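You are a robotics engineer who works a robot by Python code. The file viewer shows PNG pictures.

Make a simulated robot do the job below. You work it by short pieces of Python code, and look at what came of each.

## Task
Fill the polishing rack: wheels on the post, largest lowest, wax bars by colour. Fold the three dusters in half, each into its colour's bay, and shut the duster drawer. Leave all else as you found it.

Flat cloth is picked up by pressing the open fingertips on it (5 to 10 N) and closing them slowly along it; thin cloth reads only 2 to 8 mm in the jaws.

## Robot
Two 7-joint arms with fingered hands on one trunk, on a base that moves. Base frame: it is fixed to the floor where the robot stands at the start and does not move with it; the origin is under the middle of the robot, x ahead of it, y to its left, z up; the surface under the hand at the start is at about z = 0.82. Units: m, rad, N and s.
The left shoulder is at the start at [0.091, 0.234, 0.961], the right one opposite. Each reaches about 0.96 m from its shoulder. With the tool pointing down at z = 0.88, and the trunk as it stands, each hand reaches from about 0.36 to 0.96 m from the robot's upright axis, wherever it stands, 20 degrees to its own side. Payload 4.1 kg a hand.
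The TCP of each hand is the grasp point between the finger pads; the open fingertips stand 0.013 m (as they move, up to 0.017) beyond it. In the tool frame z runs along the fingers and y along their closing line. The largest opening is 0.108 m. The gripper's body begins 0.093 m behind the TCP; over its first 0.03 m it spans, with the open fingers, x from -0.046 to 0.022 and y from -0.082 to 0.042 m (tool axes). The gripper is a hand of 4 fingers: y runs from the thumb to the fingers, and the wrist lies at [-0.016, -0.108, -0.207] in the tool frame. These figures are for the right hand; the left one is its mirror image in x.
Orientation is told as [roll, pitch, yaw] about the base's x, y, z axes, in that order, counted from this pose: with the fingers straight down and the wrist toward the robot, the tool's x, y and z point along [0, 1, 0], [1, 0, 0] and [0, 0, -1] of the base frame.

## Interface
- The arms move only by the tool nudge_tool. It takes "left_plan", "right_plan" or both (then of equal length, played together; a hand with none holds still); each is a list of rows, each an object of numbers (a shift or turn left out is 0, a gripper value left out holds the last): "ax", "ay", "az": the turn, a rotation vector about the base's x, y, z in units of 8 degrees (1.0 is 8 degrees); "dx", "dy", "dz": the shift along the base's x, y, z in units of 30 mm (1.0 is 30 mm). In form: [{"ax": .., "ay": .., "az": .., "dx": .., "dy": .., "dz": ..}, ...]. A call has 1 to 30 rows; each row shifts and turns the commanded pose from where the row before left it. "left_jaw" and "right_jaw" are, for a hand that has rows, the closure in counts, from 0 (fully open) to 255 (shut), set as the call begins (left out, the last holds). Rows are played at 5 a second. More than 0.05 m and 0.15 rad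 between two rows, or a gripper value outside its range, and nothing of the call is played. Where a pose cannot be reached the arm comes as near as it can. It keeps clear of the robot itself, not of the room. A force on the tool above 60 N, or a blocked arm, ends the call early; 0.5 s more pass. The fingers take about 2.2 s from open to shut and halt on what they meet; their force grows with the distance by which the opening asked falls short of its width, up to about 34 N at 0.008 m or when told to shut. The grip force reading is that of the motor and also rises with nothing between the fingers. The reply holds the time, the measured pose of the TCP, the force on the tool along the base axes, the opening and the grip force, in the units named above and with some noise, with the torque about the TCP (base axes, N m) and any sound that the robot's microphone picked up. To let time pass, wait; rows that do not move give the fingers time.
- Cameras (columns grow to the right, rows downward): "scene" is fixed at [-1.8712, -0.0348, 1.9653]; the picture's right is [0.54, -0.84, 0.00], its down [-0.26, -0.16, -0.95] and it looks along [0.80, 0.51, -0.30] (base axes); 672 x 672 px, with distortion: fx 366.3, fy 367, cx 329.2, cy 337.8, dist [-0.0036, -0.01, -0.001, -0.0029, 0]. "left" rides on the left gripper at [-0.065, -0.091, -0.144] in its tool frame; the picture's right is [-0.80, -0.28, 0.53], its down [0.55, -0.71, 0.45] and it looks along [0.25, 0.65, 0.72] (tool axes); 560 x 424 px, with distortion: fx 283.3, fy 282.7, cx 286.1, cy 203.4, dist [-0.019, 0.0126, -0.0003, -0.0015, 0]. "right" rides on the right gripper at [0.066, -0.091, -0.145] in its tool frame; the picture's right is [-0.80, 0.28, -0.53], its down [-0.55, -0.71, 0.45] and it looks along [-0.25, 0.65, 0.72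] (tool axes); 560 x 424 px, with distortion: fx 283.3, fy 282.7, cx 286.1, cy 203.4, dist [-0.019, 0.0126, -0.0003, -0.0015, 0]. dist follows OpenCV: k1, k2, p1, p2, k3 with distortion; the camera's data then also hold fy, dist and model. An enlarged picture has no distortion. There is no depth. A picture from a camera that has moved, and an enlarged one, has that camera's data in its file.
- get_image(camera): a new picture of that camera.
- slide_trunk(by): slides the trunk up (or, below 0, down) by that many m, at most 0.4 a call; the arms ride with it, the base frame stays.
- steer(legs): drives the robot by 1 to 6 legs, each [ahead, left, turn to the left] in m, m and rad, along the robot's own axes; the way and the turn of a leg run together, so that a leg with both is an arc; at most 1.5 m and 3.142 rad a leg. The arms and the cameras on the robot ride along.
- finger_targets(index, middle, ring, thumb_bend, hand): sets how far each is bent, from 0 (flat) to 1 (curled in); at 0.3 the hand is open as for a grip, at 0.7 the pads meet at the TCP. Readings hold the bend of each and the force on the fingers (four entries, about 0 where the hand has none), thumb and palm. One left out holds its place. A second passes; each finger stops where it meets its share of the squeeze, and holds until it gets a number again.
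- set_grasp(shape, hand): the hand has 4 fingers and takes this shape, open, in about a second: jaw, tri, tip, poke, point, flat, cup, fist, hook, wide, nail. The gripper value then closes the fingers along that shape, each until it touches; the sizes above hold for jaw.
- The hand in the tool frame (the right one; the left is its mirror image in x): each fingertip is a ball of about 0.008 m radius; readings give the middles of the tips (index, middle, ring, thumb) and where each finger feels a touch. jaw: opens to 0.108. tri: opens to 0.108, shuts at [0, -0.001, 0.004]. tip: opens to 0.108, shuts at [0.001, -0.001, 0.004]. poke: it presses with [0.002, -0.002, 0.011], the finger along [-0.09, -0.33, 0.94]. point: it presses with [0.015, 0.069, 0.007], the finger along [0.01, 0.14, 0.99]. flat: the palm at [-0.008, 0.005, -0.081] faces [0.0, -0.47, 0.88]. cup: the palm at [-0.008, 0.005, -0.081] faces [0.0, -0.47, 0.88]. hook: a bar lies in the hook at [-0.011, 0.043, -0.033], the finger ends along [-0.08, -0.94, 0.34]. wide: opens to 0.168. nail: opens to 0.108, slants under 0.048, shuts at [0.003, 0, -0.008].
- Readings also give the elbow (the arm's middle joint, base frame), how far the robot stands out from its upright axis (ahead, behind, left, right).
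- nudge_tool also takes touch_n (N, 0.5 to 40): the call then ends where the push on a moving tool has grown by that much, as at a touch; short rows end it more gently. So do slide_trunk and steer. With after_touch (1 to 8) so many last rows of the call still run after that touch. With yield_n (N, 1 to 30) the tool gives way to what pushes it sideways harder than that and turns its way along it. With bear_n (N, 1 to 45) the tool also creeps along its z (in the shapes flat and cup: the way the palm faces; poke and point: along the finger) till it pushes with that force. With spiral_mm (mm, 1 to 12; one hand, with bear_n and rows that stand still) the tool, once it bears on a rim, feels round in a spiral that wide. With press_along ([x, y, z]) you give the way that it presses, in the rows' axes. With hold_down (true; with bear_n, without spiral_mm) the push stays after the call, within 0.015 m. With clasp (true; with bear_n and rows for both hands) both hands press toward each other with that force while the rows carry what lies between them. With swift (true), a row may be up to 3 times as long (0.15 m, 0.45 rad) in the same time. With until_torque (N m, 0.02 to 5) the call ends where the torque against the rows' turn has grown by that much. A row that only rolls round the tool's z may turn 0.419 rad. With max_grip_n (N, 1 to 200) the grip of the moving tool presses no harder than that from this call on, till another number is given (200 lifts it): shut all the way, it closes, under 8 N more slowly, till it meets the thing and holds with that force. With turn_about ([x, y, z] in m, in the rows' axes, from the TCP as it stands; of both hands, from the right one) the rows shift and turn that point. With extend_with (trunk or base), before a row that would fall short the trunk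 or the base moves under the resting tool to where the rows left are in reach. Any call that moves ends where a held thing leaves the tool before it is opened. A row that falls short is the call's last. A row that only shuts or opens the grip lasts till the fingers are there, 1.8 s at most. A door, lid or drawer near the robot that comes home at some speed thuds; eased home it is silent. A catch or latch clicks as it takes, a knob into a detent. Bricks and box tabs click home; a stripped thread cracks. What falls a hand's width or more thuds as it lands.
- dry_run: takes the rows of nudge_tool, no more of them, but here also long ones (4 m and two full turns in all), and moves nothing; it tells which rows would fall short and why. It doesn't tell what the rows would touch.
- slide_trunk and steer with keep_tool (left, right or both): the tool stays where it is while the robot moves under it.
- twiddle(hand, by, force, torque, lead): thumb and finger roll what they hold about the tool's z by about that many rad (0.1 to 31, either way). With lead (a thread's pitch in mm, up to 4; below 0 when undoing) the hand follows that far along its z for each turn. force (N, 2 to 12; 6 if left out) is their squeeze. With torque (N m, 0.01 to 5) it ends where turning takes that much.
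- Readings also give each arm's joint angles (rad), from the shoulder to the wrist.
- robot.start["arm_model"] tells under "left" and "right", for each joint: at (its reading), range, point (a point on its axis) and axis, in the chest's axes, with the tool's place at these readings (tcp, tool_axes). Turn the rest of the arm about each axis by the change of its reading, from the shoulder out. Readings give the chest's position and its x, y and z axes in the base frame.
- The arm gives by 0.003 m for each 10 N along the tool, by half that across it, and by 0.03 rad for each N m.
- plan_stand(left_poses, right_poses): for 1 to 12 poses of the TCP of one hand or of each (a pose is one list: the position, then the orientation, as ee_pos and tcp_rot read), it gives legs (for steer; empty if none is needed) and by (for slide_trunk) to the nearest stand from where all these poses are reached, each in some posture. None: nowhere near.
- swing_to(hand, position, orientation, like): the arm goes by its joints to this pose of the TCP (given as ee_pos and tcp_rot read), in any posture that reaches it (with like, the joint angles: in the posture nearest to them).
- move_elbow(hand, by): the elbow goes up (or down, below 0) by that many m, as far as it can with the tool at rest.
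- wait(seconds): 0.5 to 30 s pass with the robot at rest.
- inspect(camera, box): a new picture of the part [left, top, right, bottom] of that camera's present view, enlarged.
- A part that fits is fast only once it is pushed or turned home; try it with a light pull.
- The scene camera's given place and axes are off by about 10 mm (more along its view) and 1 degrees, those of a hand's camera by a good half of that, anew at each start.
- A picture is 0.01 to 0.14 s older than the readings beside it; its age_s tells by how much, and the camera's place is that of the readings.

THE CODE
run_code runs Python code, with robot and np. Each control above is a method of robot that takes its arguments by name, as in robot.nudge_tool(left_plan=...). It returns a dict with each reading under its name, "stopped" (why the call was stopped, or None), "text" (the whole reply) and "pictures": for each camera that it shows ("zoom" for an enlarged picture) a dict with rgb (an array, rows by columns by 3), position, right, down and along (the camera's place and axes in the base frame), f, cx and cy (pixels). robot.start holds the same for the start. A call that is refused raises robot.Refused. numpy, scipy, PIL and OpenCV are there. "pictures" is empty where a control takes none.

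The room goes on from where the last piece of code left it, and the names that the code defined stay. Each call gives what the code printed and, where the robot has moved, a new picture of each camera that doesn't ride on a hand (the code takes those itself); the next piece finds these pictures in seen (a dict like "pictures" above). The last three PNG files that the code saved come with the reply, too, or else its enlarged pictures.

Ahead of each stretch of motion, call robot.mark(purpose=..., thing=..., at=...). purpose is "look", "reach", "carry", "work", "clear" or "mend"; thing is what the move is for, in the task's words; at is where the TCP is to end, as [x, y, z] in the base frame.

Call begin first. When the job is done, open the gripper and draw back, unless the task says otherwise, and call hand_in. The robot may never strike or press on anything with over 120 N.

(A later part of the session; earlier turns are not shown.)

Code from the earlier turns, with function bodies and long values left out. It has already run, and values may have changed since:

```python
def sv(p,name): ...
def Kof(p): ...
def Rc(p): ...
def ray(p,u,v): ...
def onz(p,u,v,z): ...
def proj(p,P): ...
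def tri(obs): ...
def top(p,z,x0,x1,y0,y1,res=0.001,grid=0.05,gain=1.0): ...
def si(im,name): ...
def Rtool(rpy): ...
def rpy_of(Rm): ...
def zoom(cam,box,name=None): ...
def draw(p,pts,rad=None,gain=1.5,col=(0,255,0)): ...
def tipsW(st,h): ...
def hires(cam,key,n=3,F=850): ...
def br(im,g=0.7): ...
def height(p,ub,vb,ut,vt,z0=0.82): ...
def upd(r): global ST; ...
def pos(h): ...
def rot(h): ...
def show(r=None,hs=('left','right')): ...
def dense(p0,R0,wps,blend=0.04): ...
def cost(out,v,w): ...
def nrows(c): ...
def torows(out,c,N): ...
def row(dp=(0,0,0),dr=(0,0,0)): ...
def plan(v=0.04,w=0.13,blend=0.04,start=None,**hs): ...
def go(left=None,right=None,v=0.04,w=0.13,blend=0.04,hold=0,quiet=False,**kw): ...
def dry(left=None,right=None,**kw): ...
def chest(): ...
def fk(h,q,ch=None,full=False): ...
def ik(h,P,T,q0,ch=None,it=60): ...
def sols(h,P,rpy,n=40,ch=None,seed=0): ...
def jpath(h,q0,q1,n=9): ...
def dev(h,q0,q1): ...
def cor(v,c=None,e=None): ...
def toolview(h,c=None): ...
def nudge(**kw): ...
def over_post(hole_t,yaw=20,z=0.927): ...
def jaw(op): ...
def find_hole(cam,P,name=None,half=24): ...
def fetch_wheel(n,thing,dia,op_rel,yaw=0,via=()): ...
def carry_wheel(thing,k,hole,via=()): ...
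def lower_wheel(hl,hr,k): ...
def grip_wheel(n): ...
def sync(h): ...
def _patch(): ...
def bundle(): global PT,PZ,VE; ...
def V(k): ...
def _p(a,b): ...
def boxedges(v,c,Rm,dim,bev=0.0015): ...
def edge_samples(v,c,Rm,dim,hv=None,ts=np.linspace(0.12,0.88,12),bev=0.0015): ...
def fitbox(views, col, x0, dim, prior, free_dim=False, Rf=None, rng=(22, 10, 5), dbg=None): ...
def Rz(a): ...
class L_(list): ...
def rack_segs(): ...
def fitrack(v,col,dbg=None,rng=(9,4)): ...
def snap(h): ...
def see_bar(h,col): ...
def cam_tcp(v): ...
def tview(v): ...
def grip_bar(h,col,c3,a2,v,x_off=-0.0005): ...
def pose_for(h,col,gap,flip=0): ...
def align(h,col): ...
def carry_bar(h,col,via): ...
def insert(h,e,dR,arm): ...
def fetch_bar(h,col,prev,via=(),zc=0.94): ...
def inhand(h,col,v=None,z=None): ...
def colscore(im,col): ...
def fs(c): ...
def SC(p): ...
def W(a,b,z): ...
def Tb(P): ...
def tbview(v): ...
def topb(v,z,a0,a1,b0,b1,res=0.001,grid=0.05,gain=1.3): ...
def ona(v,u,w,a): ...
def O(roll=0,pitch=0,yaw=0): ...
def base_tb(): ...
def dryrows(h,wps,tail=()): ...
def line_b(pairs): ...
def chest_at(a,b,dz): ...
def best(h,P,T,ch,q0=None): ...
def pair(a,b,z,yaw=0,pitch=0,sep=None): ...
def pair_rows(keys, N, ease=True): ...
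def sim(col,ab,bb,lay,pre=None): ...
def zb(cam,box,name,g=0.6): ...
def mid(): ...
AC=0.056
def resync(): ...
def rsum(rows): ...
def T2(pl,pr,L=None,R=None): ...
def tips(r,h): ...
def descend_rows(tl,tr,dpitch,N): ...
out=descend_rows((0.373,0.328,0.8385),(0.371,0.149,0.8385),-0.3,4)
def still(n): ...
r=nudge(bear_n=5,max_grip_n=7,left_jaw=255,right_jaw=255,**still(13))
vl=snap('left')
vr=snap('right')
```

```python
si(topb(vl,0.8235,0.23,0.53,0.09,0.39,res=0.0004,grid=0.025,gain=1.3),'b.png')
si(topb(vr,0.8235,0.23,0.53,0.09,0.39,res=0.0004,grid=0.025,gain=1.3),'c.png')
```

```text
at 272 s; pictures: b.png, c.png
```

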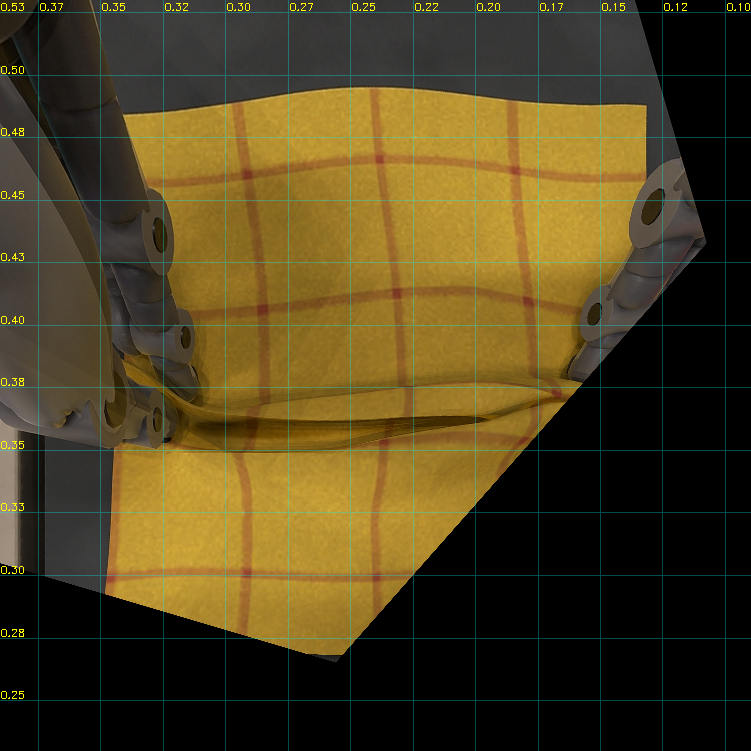

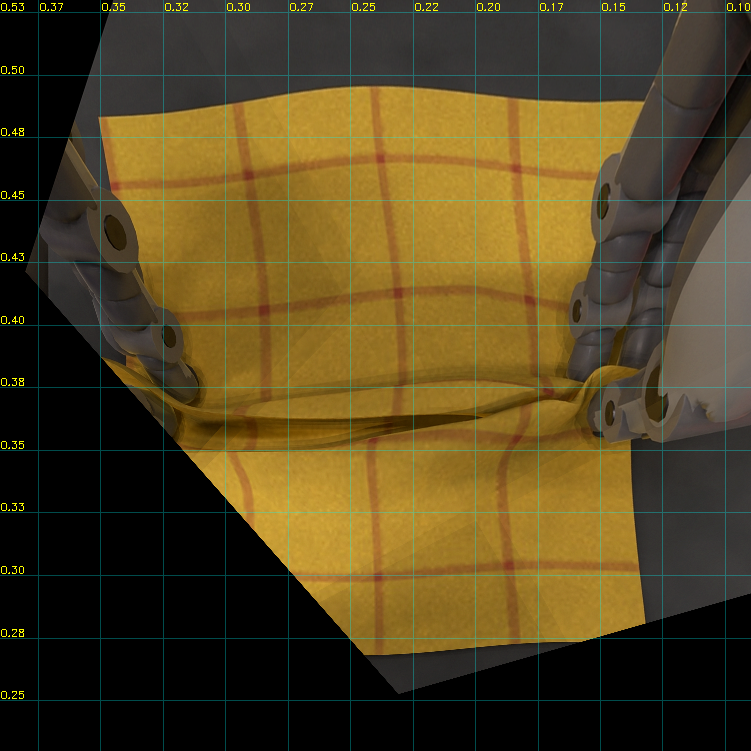

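```python
resync()
m=mid(); print(m)
SEP=0.088
robot.mark(purpose="carry",thing="yellow duster",at=[float(x) for x in W(0.371,0.2374+SEP,0.962)])
N=12
wts=np.array([0.25,0.5,0.8,1,1.2,1.3,1.3,1.3,1.2,1,0.7,0.35]); wts/=wts.sum()
out={h+'_plan':[row((0,0,0.129*w)) for w in wts] for h in ('left','right')}
r=nudge(**out); show(r)
for h in ('left','right'): print(h,Tb(pos(h)).round(4)); print(tips(r,h))
vl=snap('left'); vr=snap('right')
si(br(vl['rgb']),'a.png'); si(br(vr['rgb']),'b.png')
```

```text
(array([0.3715, 0.2373, 0.8327]), np.float64(0.08820393982130278))
l p [0.4277 0.2511 0.9591] rpy [  0.5  -0.8 -10.9] F [0.2, 0.1, -0.2] T [0.02, -0.04, 0.01] op 0.0031 g 7.5 ff [0.0, 0.1, 0.1, 0.1, 0.0, 0.0]
r p [0.3909 0.0796 0.9575] rpy [ -0.1  -0.6 -10.9] F [-0.7, -0.5, 0.8] T [-0.01, 0.01, -0.03] op 0.0058 g 6.9 ff [0.0, 0.1, 0.0, 0.0, 0.1, 0.1]
time_s: 275.7 | left joints allow a turn about the tool's z of: [1.745, -0.349] | right joints allow a turn about the tool's z of: [1.571, -0.524]
left [0.3734 0.3265 0.9591]
[[-0.0112  0.0017  0.0032]
 [ 0.0094  0.0147  0.0024]
 [ 0.0268 -0.0041 -0.0715]
 [-0.0014 -0.0099  0.0027]]
right [0.3692 0.1511 0.9575]
[[ 0.0092  0.0078  0.0034]
 [-0.0094  0.0093  0.0028]
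 [-0.0268 -0.0053 -0.0709]
 [ 0.0008 -0.0086  0.002 ]]
at 276 s; pictures: scene, a.png, b.png
```

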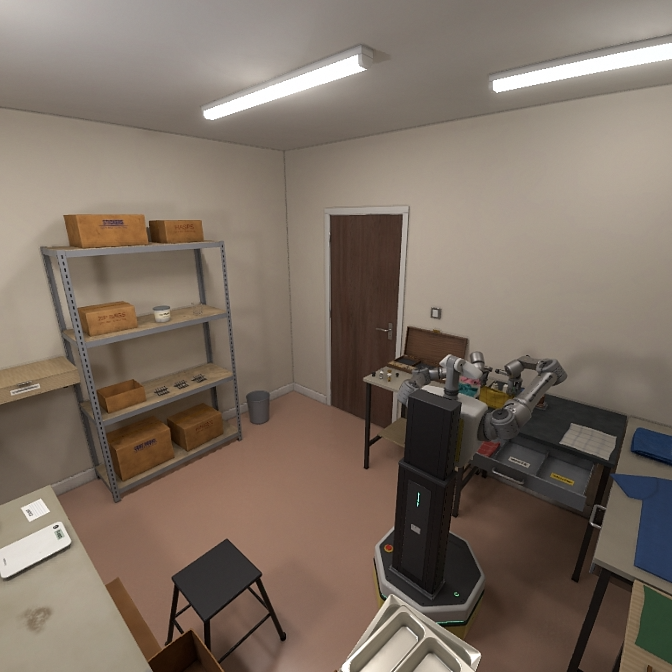

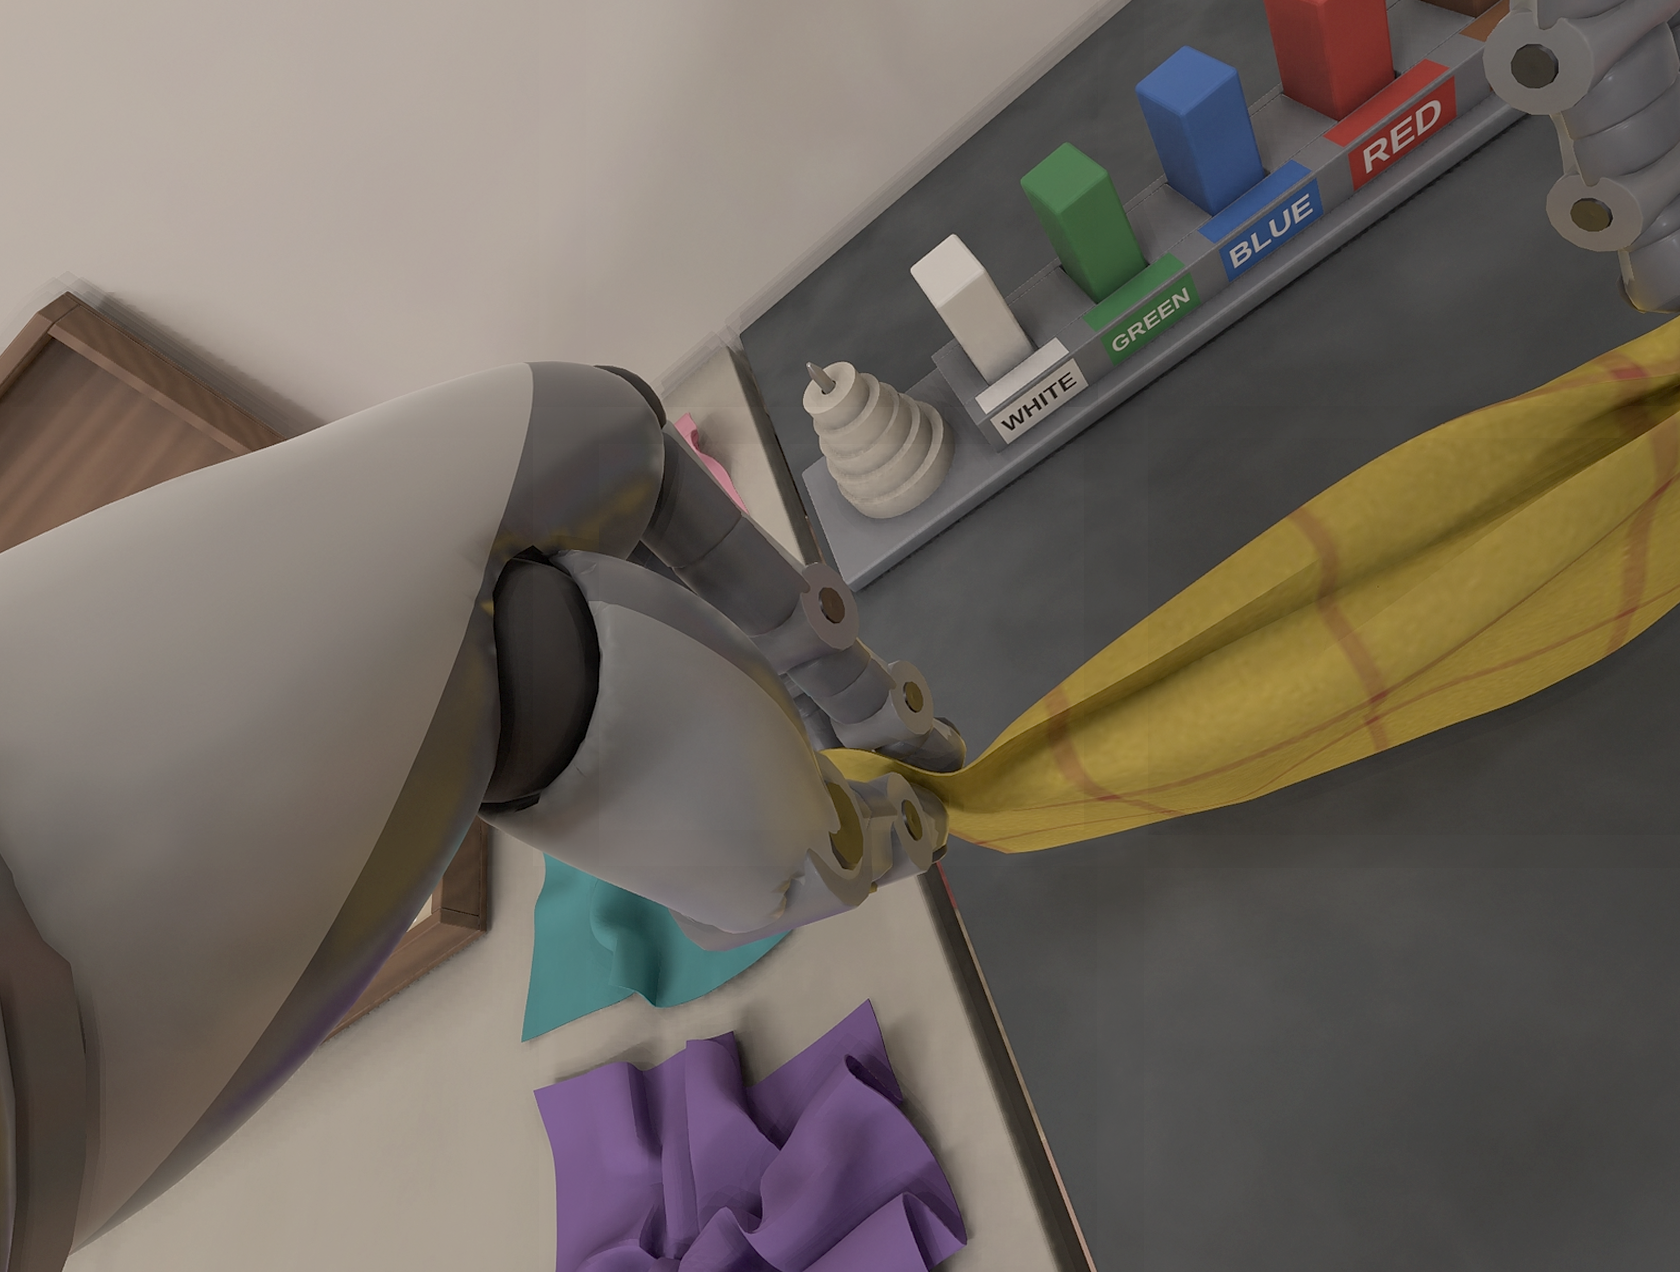

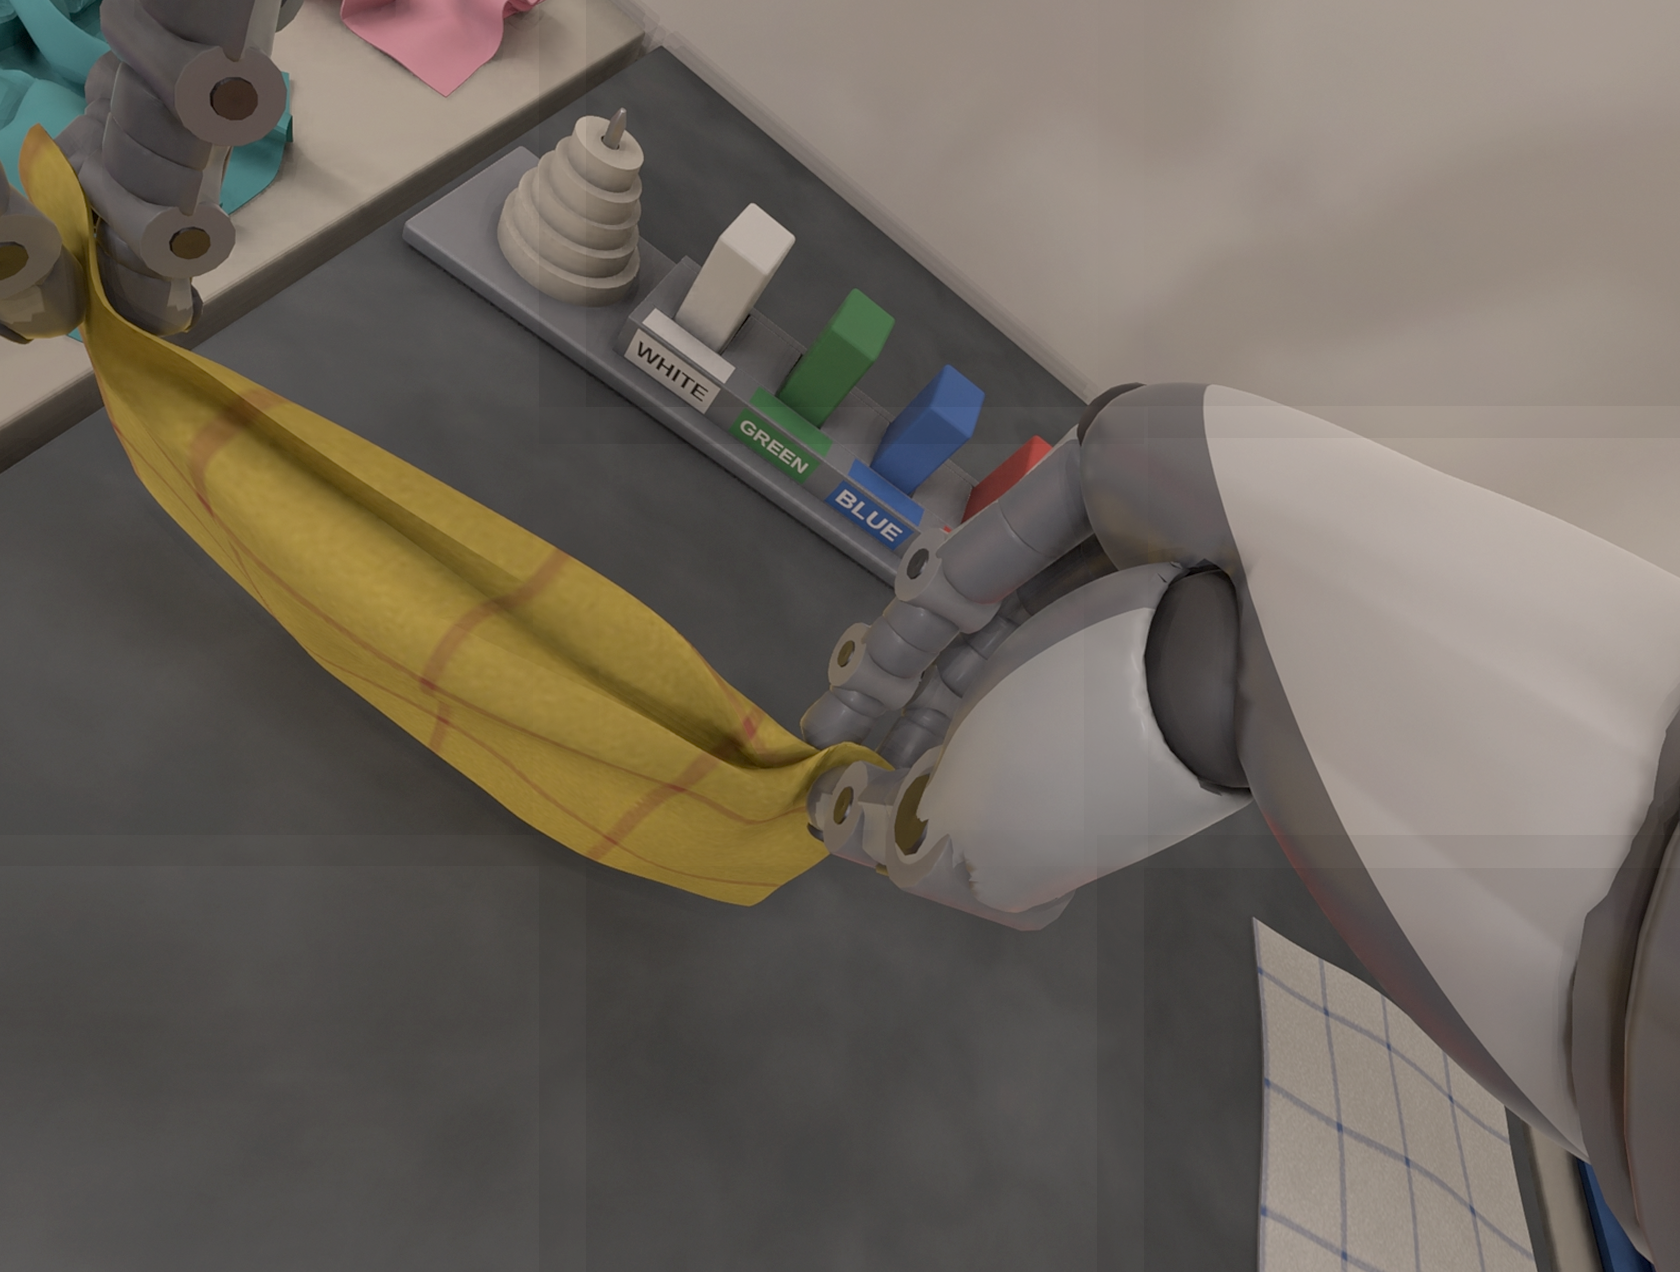

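```python
for nm,pl,pr in [('e',(1380,750),(433,750)),('s1',(1376,718),(442,719)),('s2',(1378,698),(428,685)),('far',(1295,512),(565,552)),('e',(1612,655),(595,860)),('s1',(1628,615),(612,841)),('s2',(1660,490),(680,790)),('s2',(1108,797),(205,503)),('mid',(1628,372),(750,725))]:
    o=T2(pl,pr); print(nm,Tb(o[0]).round(4),o[1])
zb('scene',[465,360,525,420],'a.png')
print(r['stands out'], r['robot x, y, heading'], base_tb())
```

```text
e [0.3655 0.2332 0.8528] [0.0006, 0.0006]
s1 [0.3587 0.2341 0.8924] [0.0006, 0.0006]
s2 [0.3453 0.2377 0.9366] [0.0006, 0.0006]
far [0.3729 0.2308 0.9611] [0.0005, 0.0005]
e [0.3605 0.1768 0.8501] [0.0, 0.0]
s1 [0.3537 0.1818 0.8885] [0.0003, 0.0003]
s2 [0.3509 0.1834 0.9412] [0.0005, 0.0005]
s2 [0.3548 0.2898 0.9363] [0.0007, 0.0007]
mid [0.3626 0.1802 0.9595] [0.0005, 0.0005]
[0.833, 0.289, 0.439, 0.398] [-0.3491, 0.2973, -0.192] (array([-0.3984,  0.227 ]), -0.2507896665118068)
at 276 s; pictures: a.png
```

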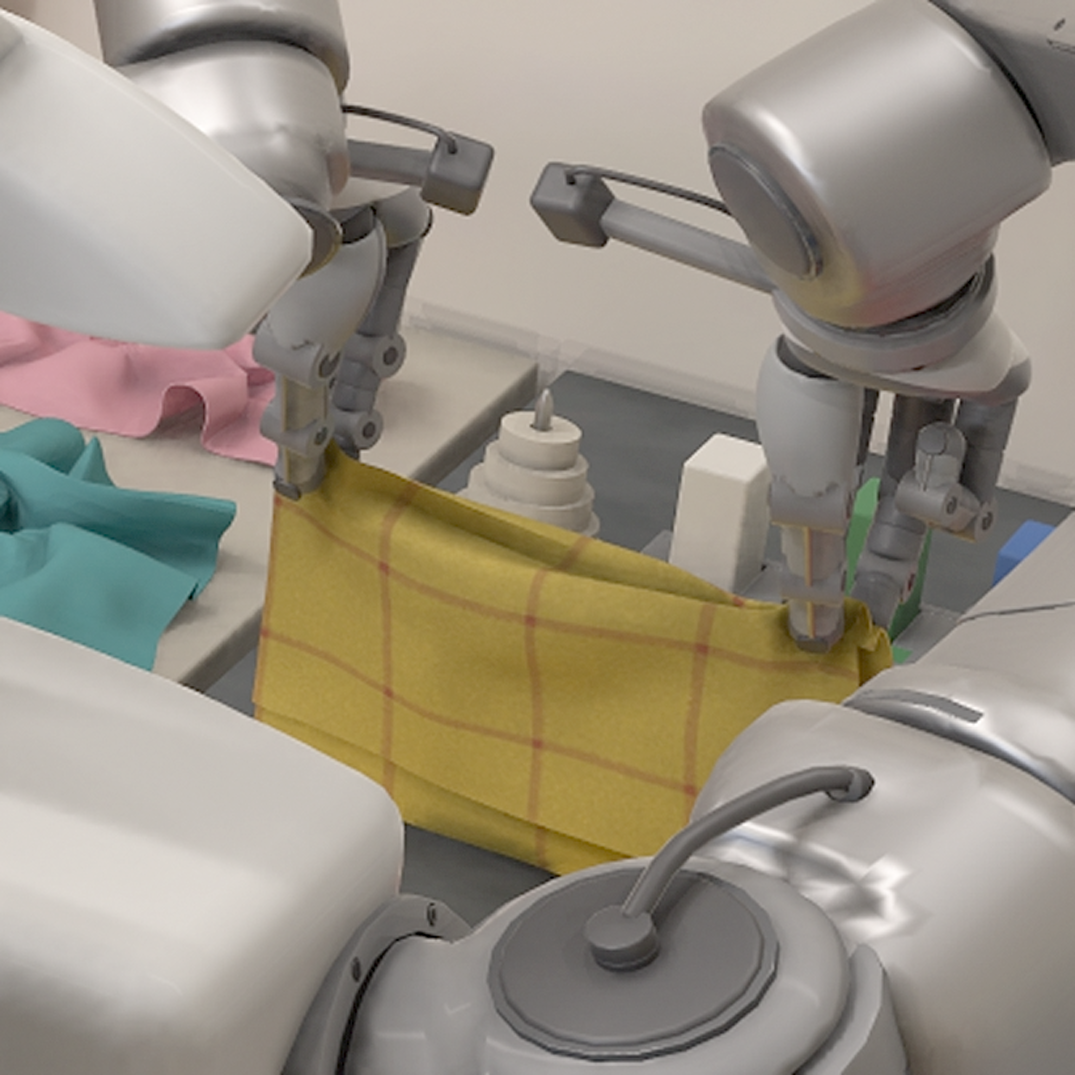

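```python
resync()
print(mid())
def shifted(keys,db,da=0): return [(k[0]+da,k[1]+db)+tuple(k[2:]) for k in keys]
def ykeys(b0):
    return [(0.371,b0,0.958,0,-0.5),(0.30,b0-0.008,0.966,-25,0),(0.19,b0*0.6-0.05,0.964,-60,0),(0.10,-0.105,0.955,-84,0),(AC,-0.128,0.922,-90,0),(AC,-0.138,0.885,-90,0),(AC,-0.152,0.858,-90,0),(AC,-0.177,0.834,-90,0),(AC,-0.196,0.80,-90,2),(AC,-0.222,0.766,-90,4),(AC,-0.24,0.741,-90,5)]
for bb in (-0.04,-0.08,0.0):
    db=0.227-bb
    out=pair_rows(shifted(ykeys(0.2385-db),db),30)
    rr=robot.dry_run(**out); print(bb, rr['text'][:500].split('left fingertips')[0])
```

```text
(array([0.3712, 0.2388, 0.9581]), np.float64(0.0875258961679342))
-0.04 every row is in reach

-0.08 every row is in reach

0.0 left hand would fall short: row 29 (row 29: the arm would meet the other arm; short by 0.01 m and 0.0 rad; another posture of the arm reaches the last pose; with extend_with the robot looks for a place from which the rows are in reach)
at 276 s; pictures: scene
```

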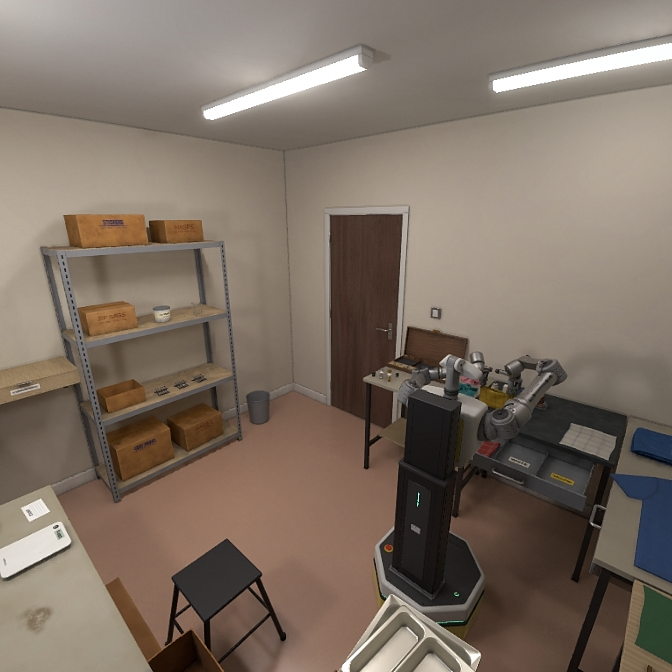

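```python
robot.mark(purpose="carry",thing="yellow duster",at=[float(x) for x in W(AC+SEP,-0.24,0.741)])
r=robot.steer(legs=[[0.001,-0.270,0.0]]); upd(r); resync(); show(r)
print(base_tb(), mid())
for h in ('left','right'): print(h,Tb(pos(h)).round(4))
vl=snap('left'); vr=snap('right')
si(br(vl['rgb']),'a.png'); zb('scene',[490,375,560,445],'b.png')
```

```text
l p [ 0.3765 -0.0201  0.9585] rpy [  0.4  -0.8 -11.1] F [0.1, 0.0, 0.7] T [-0.01, 0.0, -0.01] op 0.0031 g 6.4 ff [0.0, 0.0, 0.1, 0.1, 0.1, 0.0]
r p [ 0.3406 -0.1939  0.9591] rpy [ -0.2  -0.7 -11. ] F [-0.7, 0.0, -0.9] T [0.01, -0.03, 0.01] op 0.0018 g 6.7 ff [0.0, 0.0, 0.1, 0.0, 0.1, 0.0]
time_s: 278.4
(array([-0.4002, -0.0502]), -0.3080854460248883) (array([ 0.3722, -0.0382,  0.9588]), np.float64(0.08873501281906707))
left [0.3736 0.0505 0.9585]
right [ 0.3708 -0.127   0.9591]
at 280 s; pictures: scene, a.png, b.png
```

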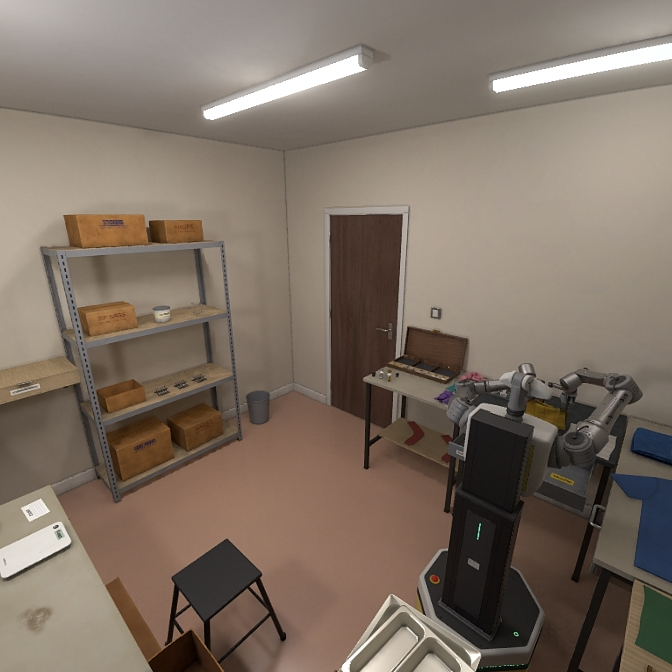

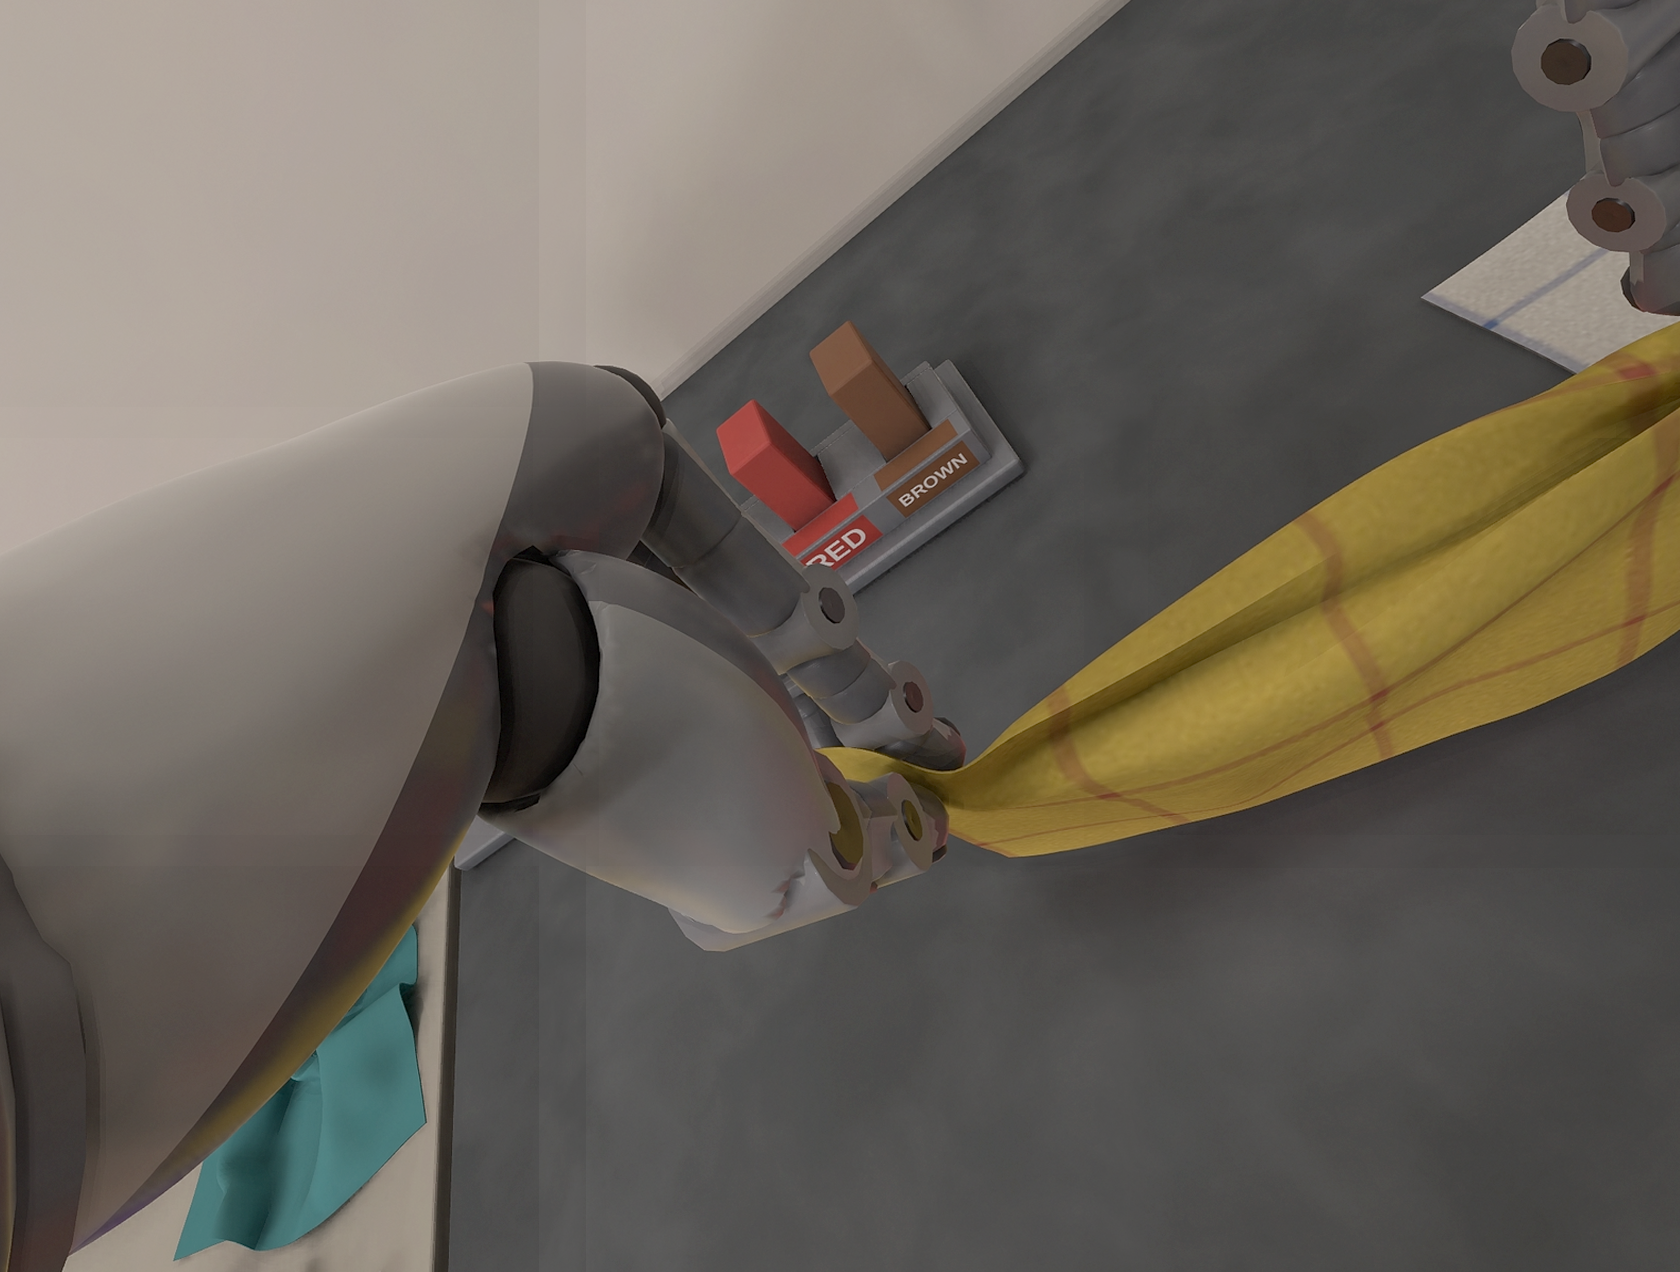

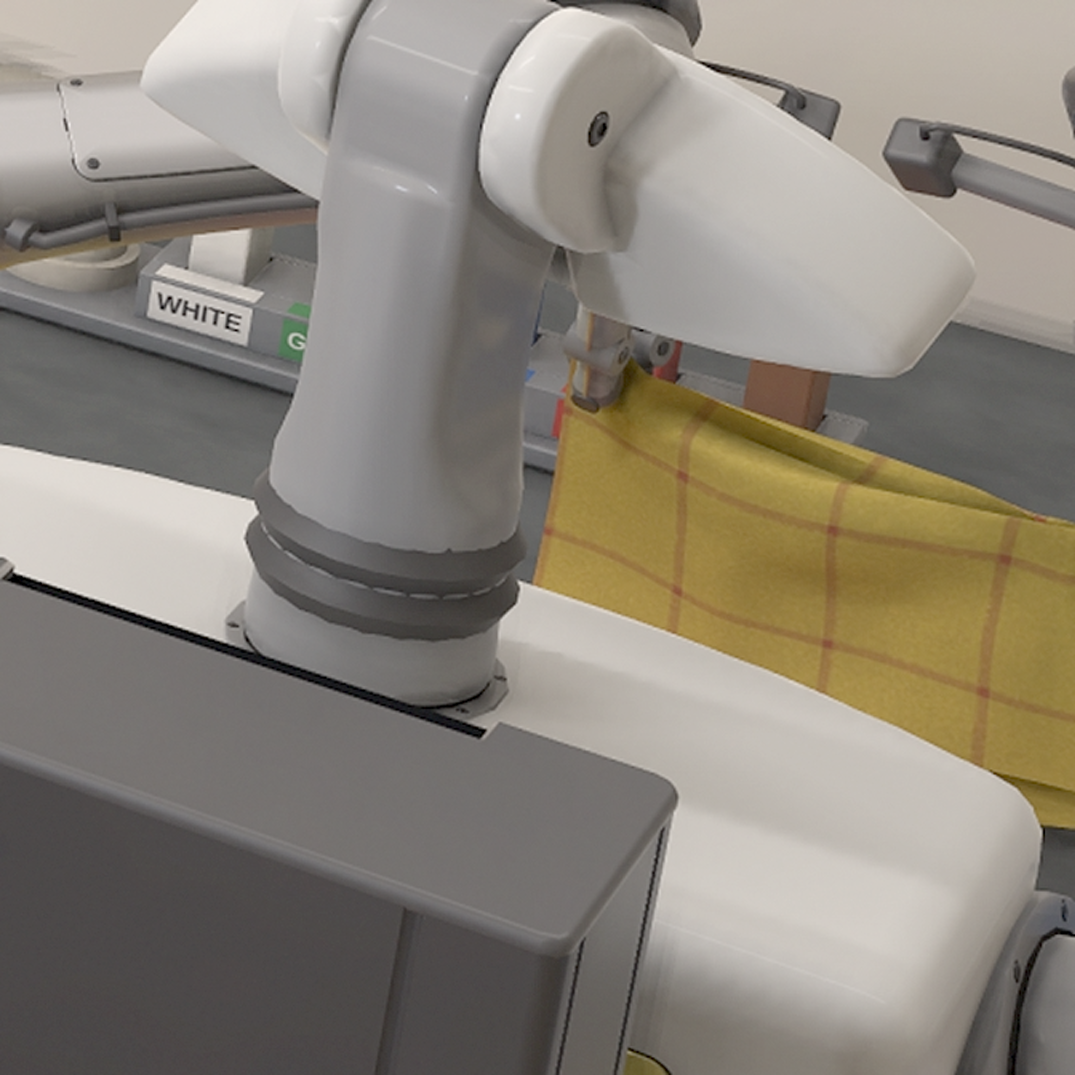

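```python
m=mid()[0]; SEP=0.0885
keys=[(m[0],m[1],m[2],0,-0.7),(0.30,-0.044,0.968,-25,0),(0.19,-0.07,0.966,-60,0),(0.10,-0.105,0.956,-84,0),(AC,-0.128,0.922,-90,0),(AC,-0.138,0.882,-90,0),(AC,-0.149,0.858,-90,0),(AC,-0.17,0.843,-90,0),(AC,-0.19,0.835,-90,0)]
o1=pair_rows(keys,28)
print(max(np.linalg.norm([r_.get(k,0) for k in ('dx','dy','dz')]) for h in o1 for r_ in o1[h])*0.03, max(np.linalg.norm([r_.get(k,0) for k in ('ax','ay','az')]) for h in o1 for r_ in o1[h])*8)
print([round(float(np.linalg.norm([r_.get(k,0) for k in ('dx','dy','dz')]))*30) for r_ in o1['left_plan']])
print([round(float(np.linalg.norm([r_.get(k,0) for k in ('dx','dy','dz')]))*30) for r_ in o1['right_plan']])
rr=robot.dry_run(**o1); print(rr['text'][:700])
```

```text
0.024008463638044784 5.452912370442879
[3, 6, 8, 9, 9, 10, 11, 12, 13, 14, 15, 16, 17, 18, 19, 20, 20, 19, 21, 24, 19, 18, 21, 20, 19, 20, 14, 6]
[8, 18, 24, 24, 23, 23, 23, 22, 22, 21, 21, 20, 20, 20, 19, 18, 17, 16, 19, 22, 18, 18, 21, 20, 19, 20, 14, 6]
every row is in reach
left fingertips at the last pose, as now bent (base frame): [[0.097, -0.214, 0.831], [0.114, -0.23, 0.832], [0.134, -0.215, 0.906], [0.109, -0.204, 0.832]]
right fingertips at the last pose, as now bent (base frame): [[-0.062, -0.188, 0.83], [-0.08, -0.185, 0.831], [-0.095, -0.17, 0.906], [-0.067, -0.171, 0.832]]
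at 280 s; pictures: scene
```

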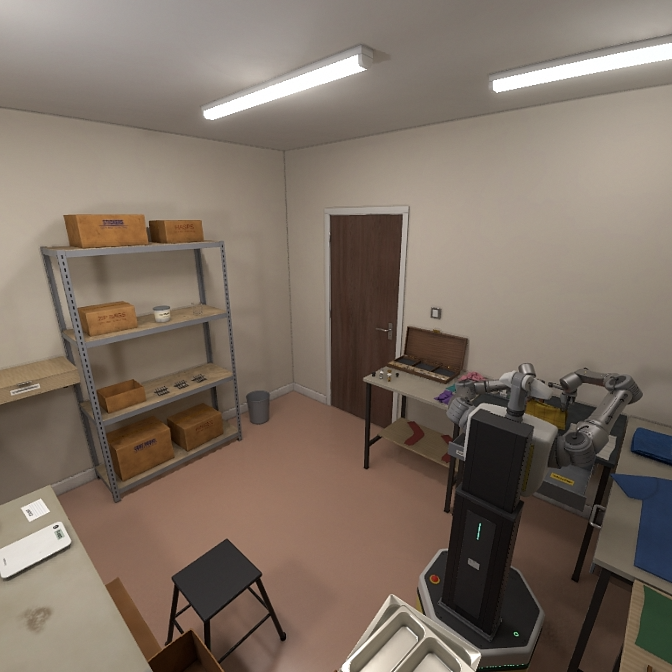

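```python
keys=[(m[0],m[1],m[2],0,-0.7),(0.30,-0.044,0.968,-25,0),(0.19,-0.07,0.966,-60,0),(0.10,-0.105,0.956,-84,0),(AC,-0.128,0.922,-90,0),(AC,-0.136,0.888,-90,0)]
o1=pair_rows(keys,21)
rr=robot.dry_run(**o1)
if 'every row' in rr['text']:
    r=nudge(**o1); show(r)
    print(mid())
    for h in ('left','right'): print(h,Tb(pos(h)).round(4))
    vl=snap('left'); vr=snap('right')
    si(br(vl['rgb']),'a.png'); si(br(vr['rgb']),'b.png'); zb('scene',[535,425,605,495],'c.png')
else: print(rr['text'])
```

```text
l p [ 0.1164 -0.1609  0.8883] rpy [   0.5   -0.1 -101. ] F [-0.4, 0.3, 0.2] T [-0.01, 0.01, -0.01] op 0.0032 g 7.0 ff [0.0, 0.0, 0.0, 0.0, 0.0, 0.0]
r p [-0.0596 -0.1268  0.8885] rpy [  -0.2    0.2 -100.8] F [1.2, 0.5, -0.4] T [0.01, 0.01, -0.02] op 0.0 g 7.5 ff [0.0, 0.0, 0.1, 0.1, 0.1, 0.1]
time_s: 284.3 | left joints allow a turn about the tool's z of: [2.793, 0.0] | right joints allow a turn about the tool's z of: [0.0, -1.396]
(array([ 0.0547, -0.136 ,  0.8884]), np.float64(0.08963655783217023))
left [ 0.1444 -0.1364  0.8883]
right [-0.0349 -0.1357  0.8885]
at 285 s; pictures: scene, a.png, b.png, c.png
```

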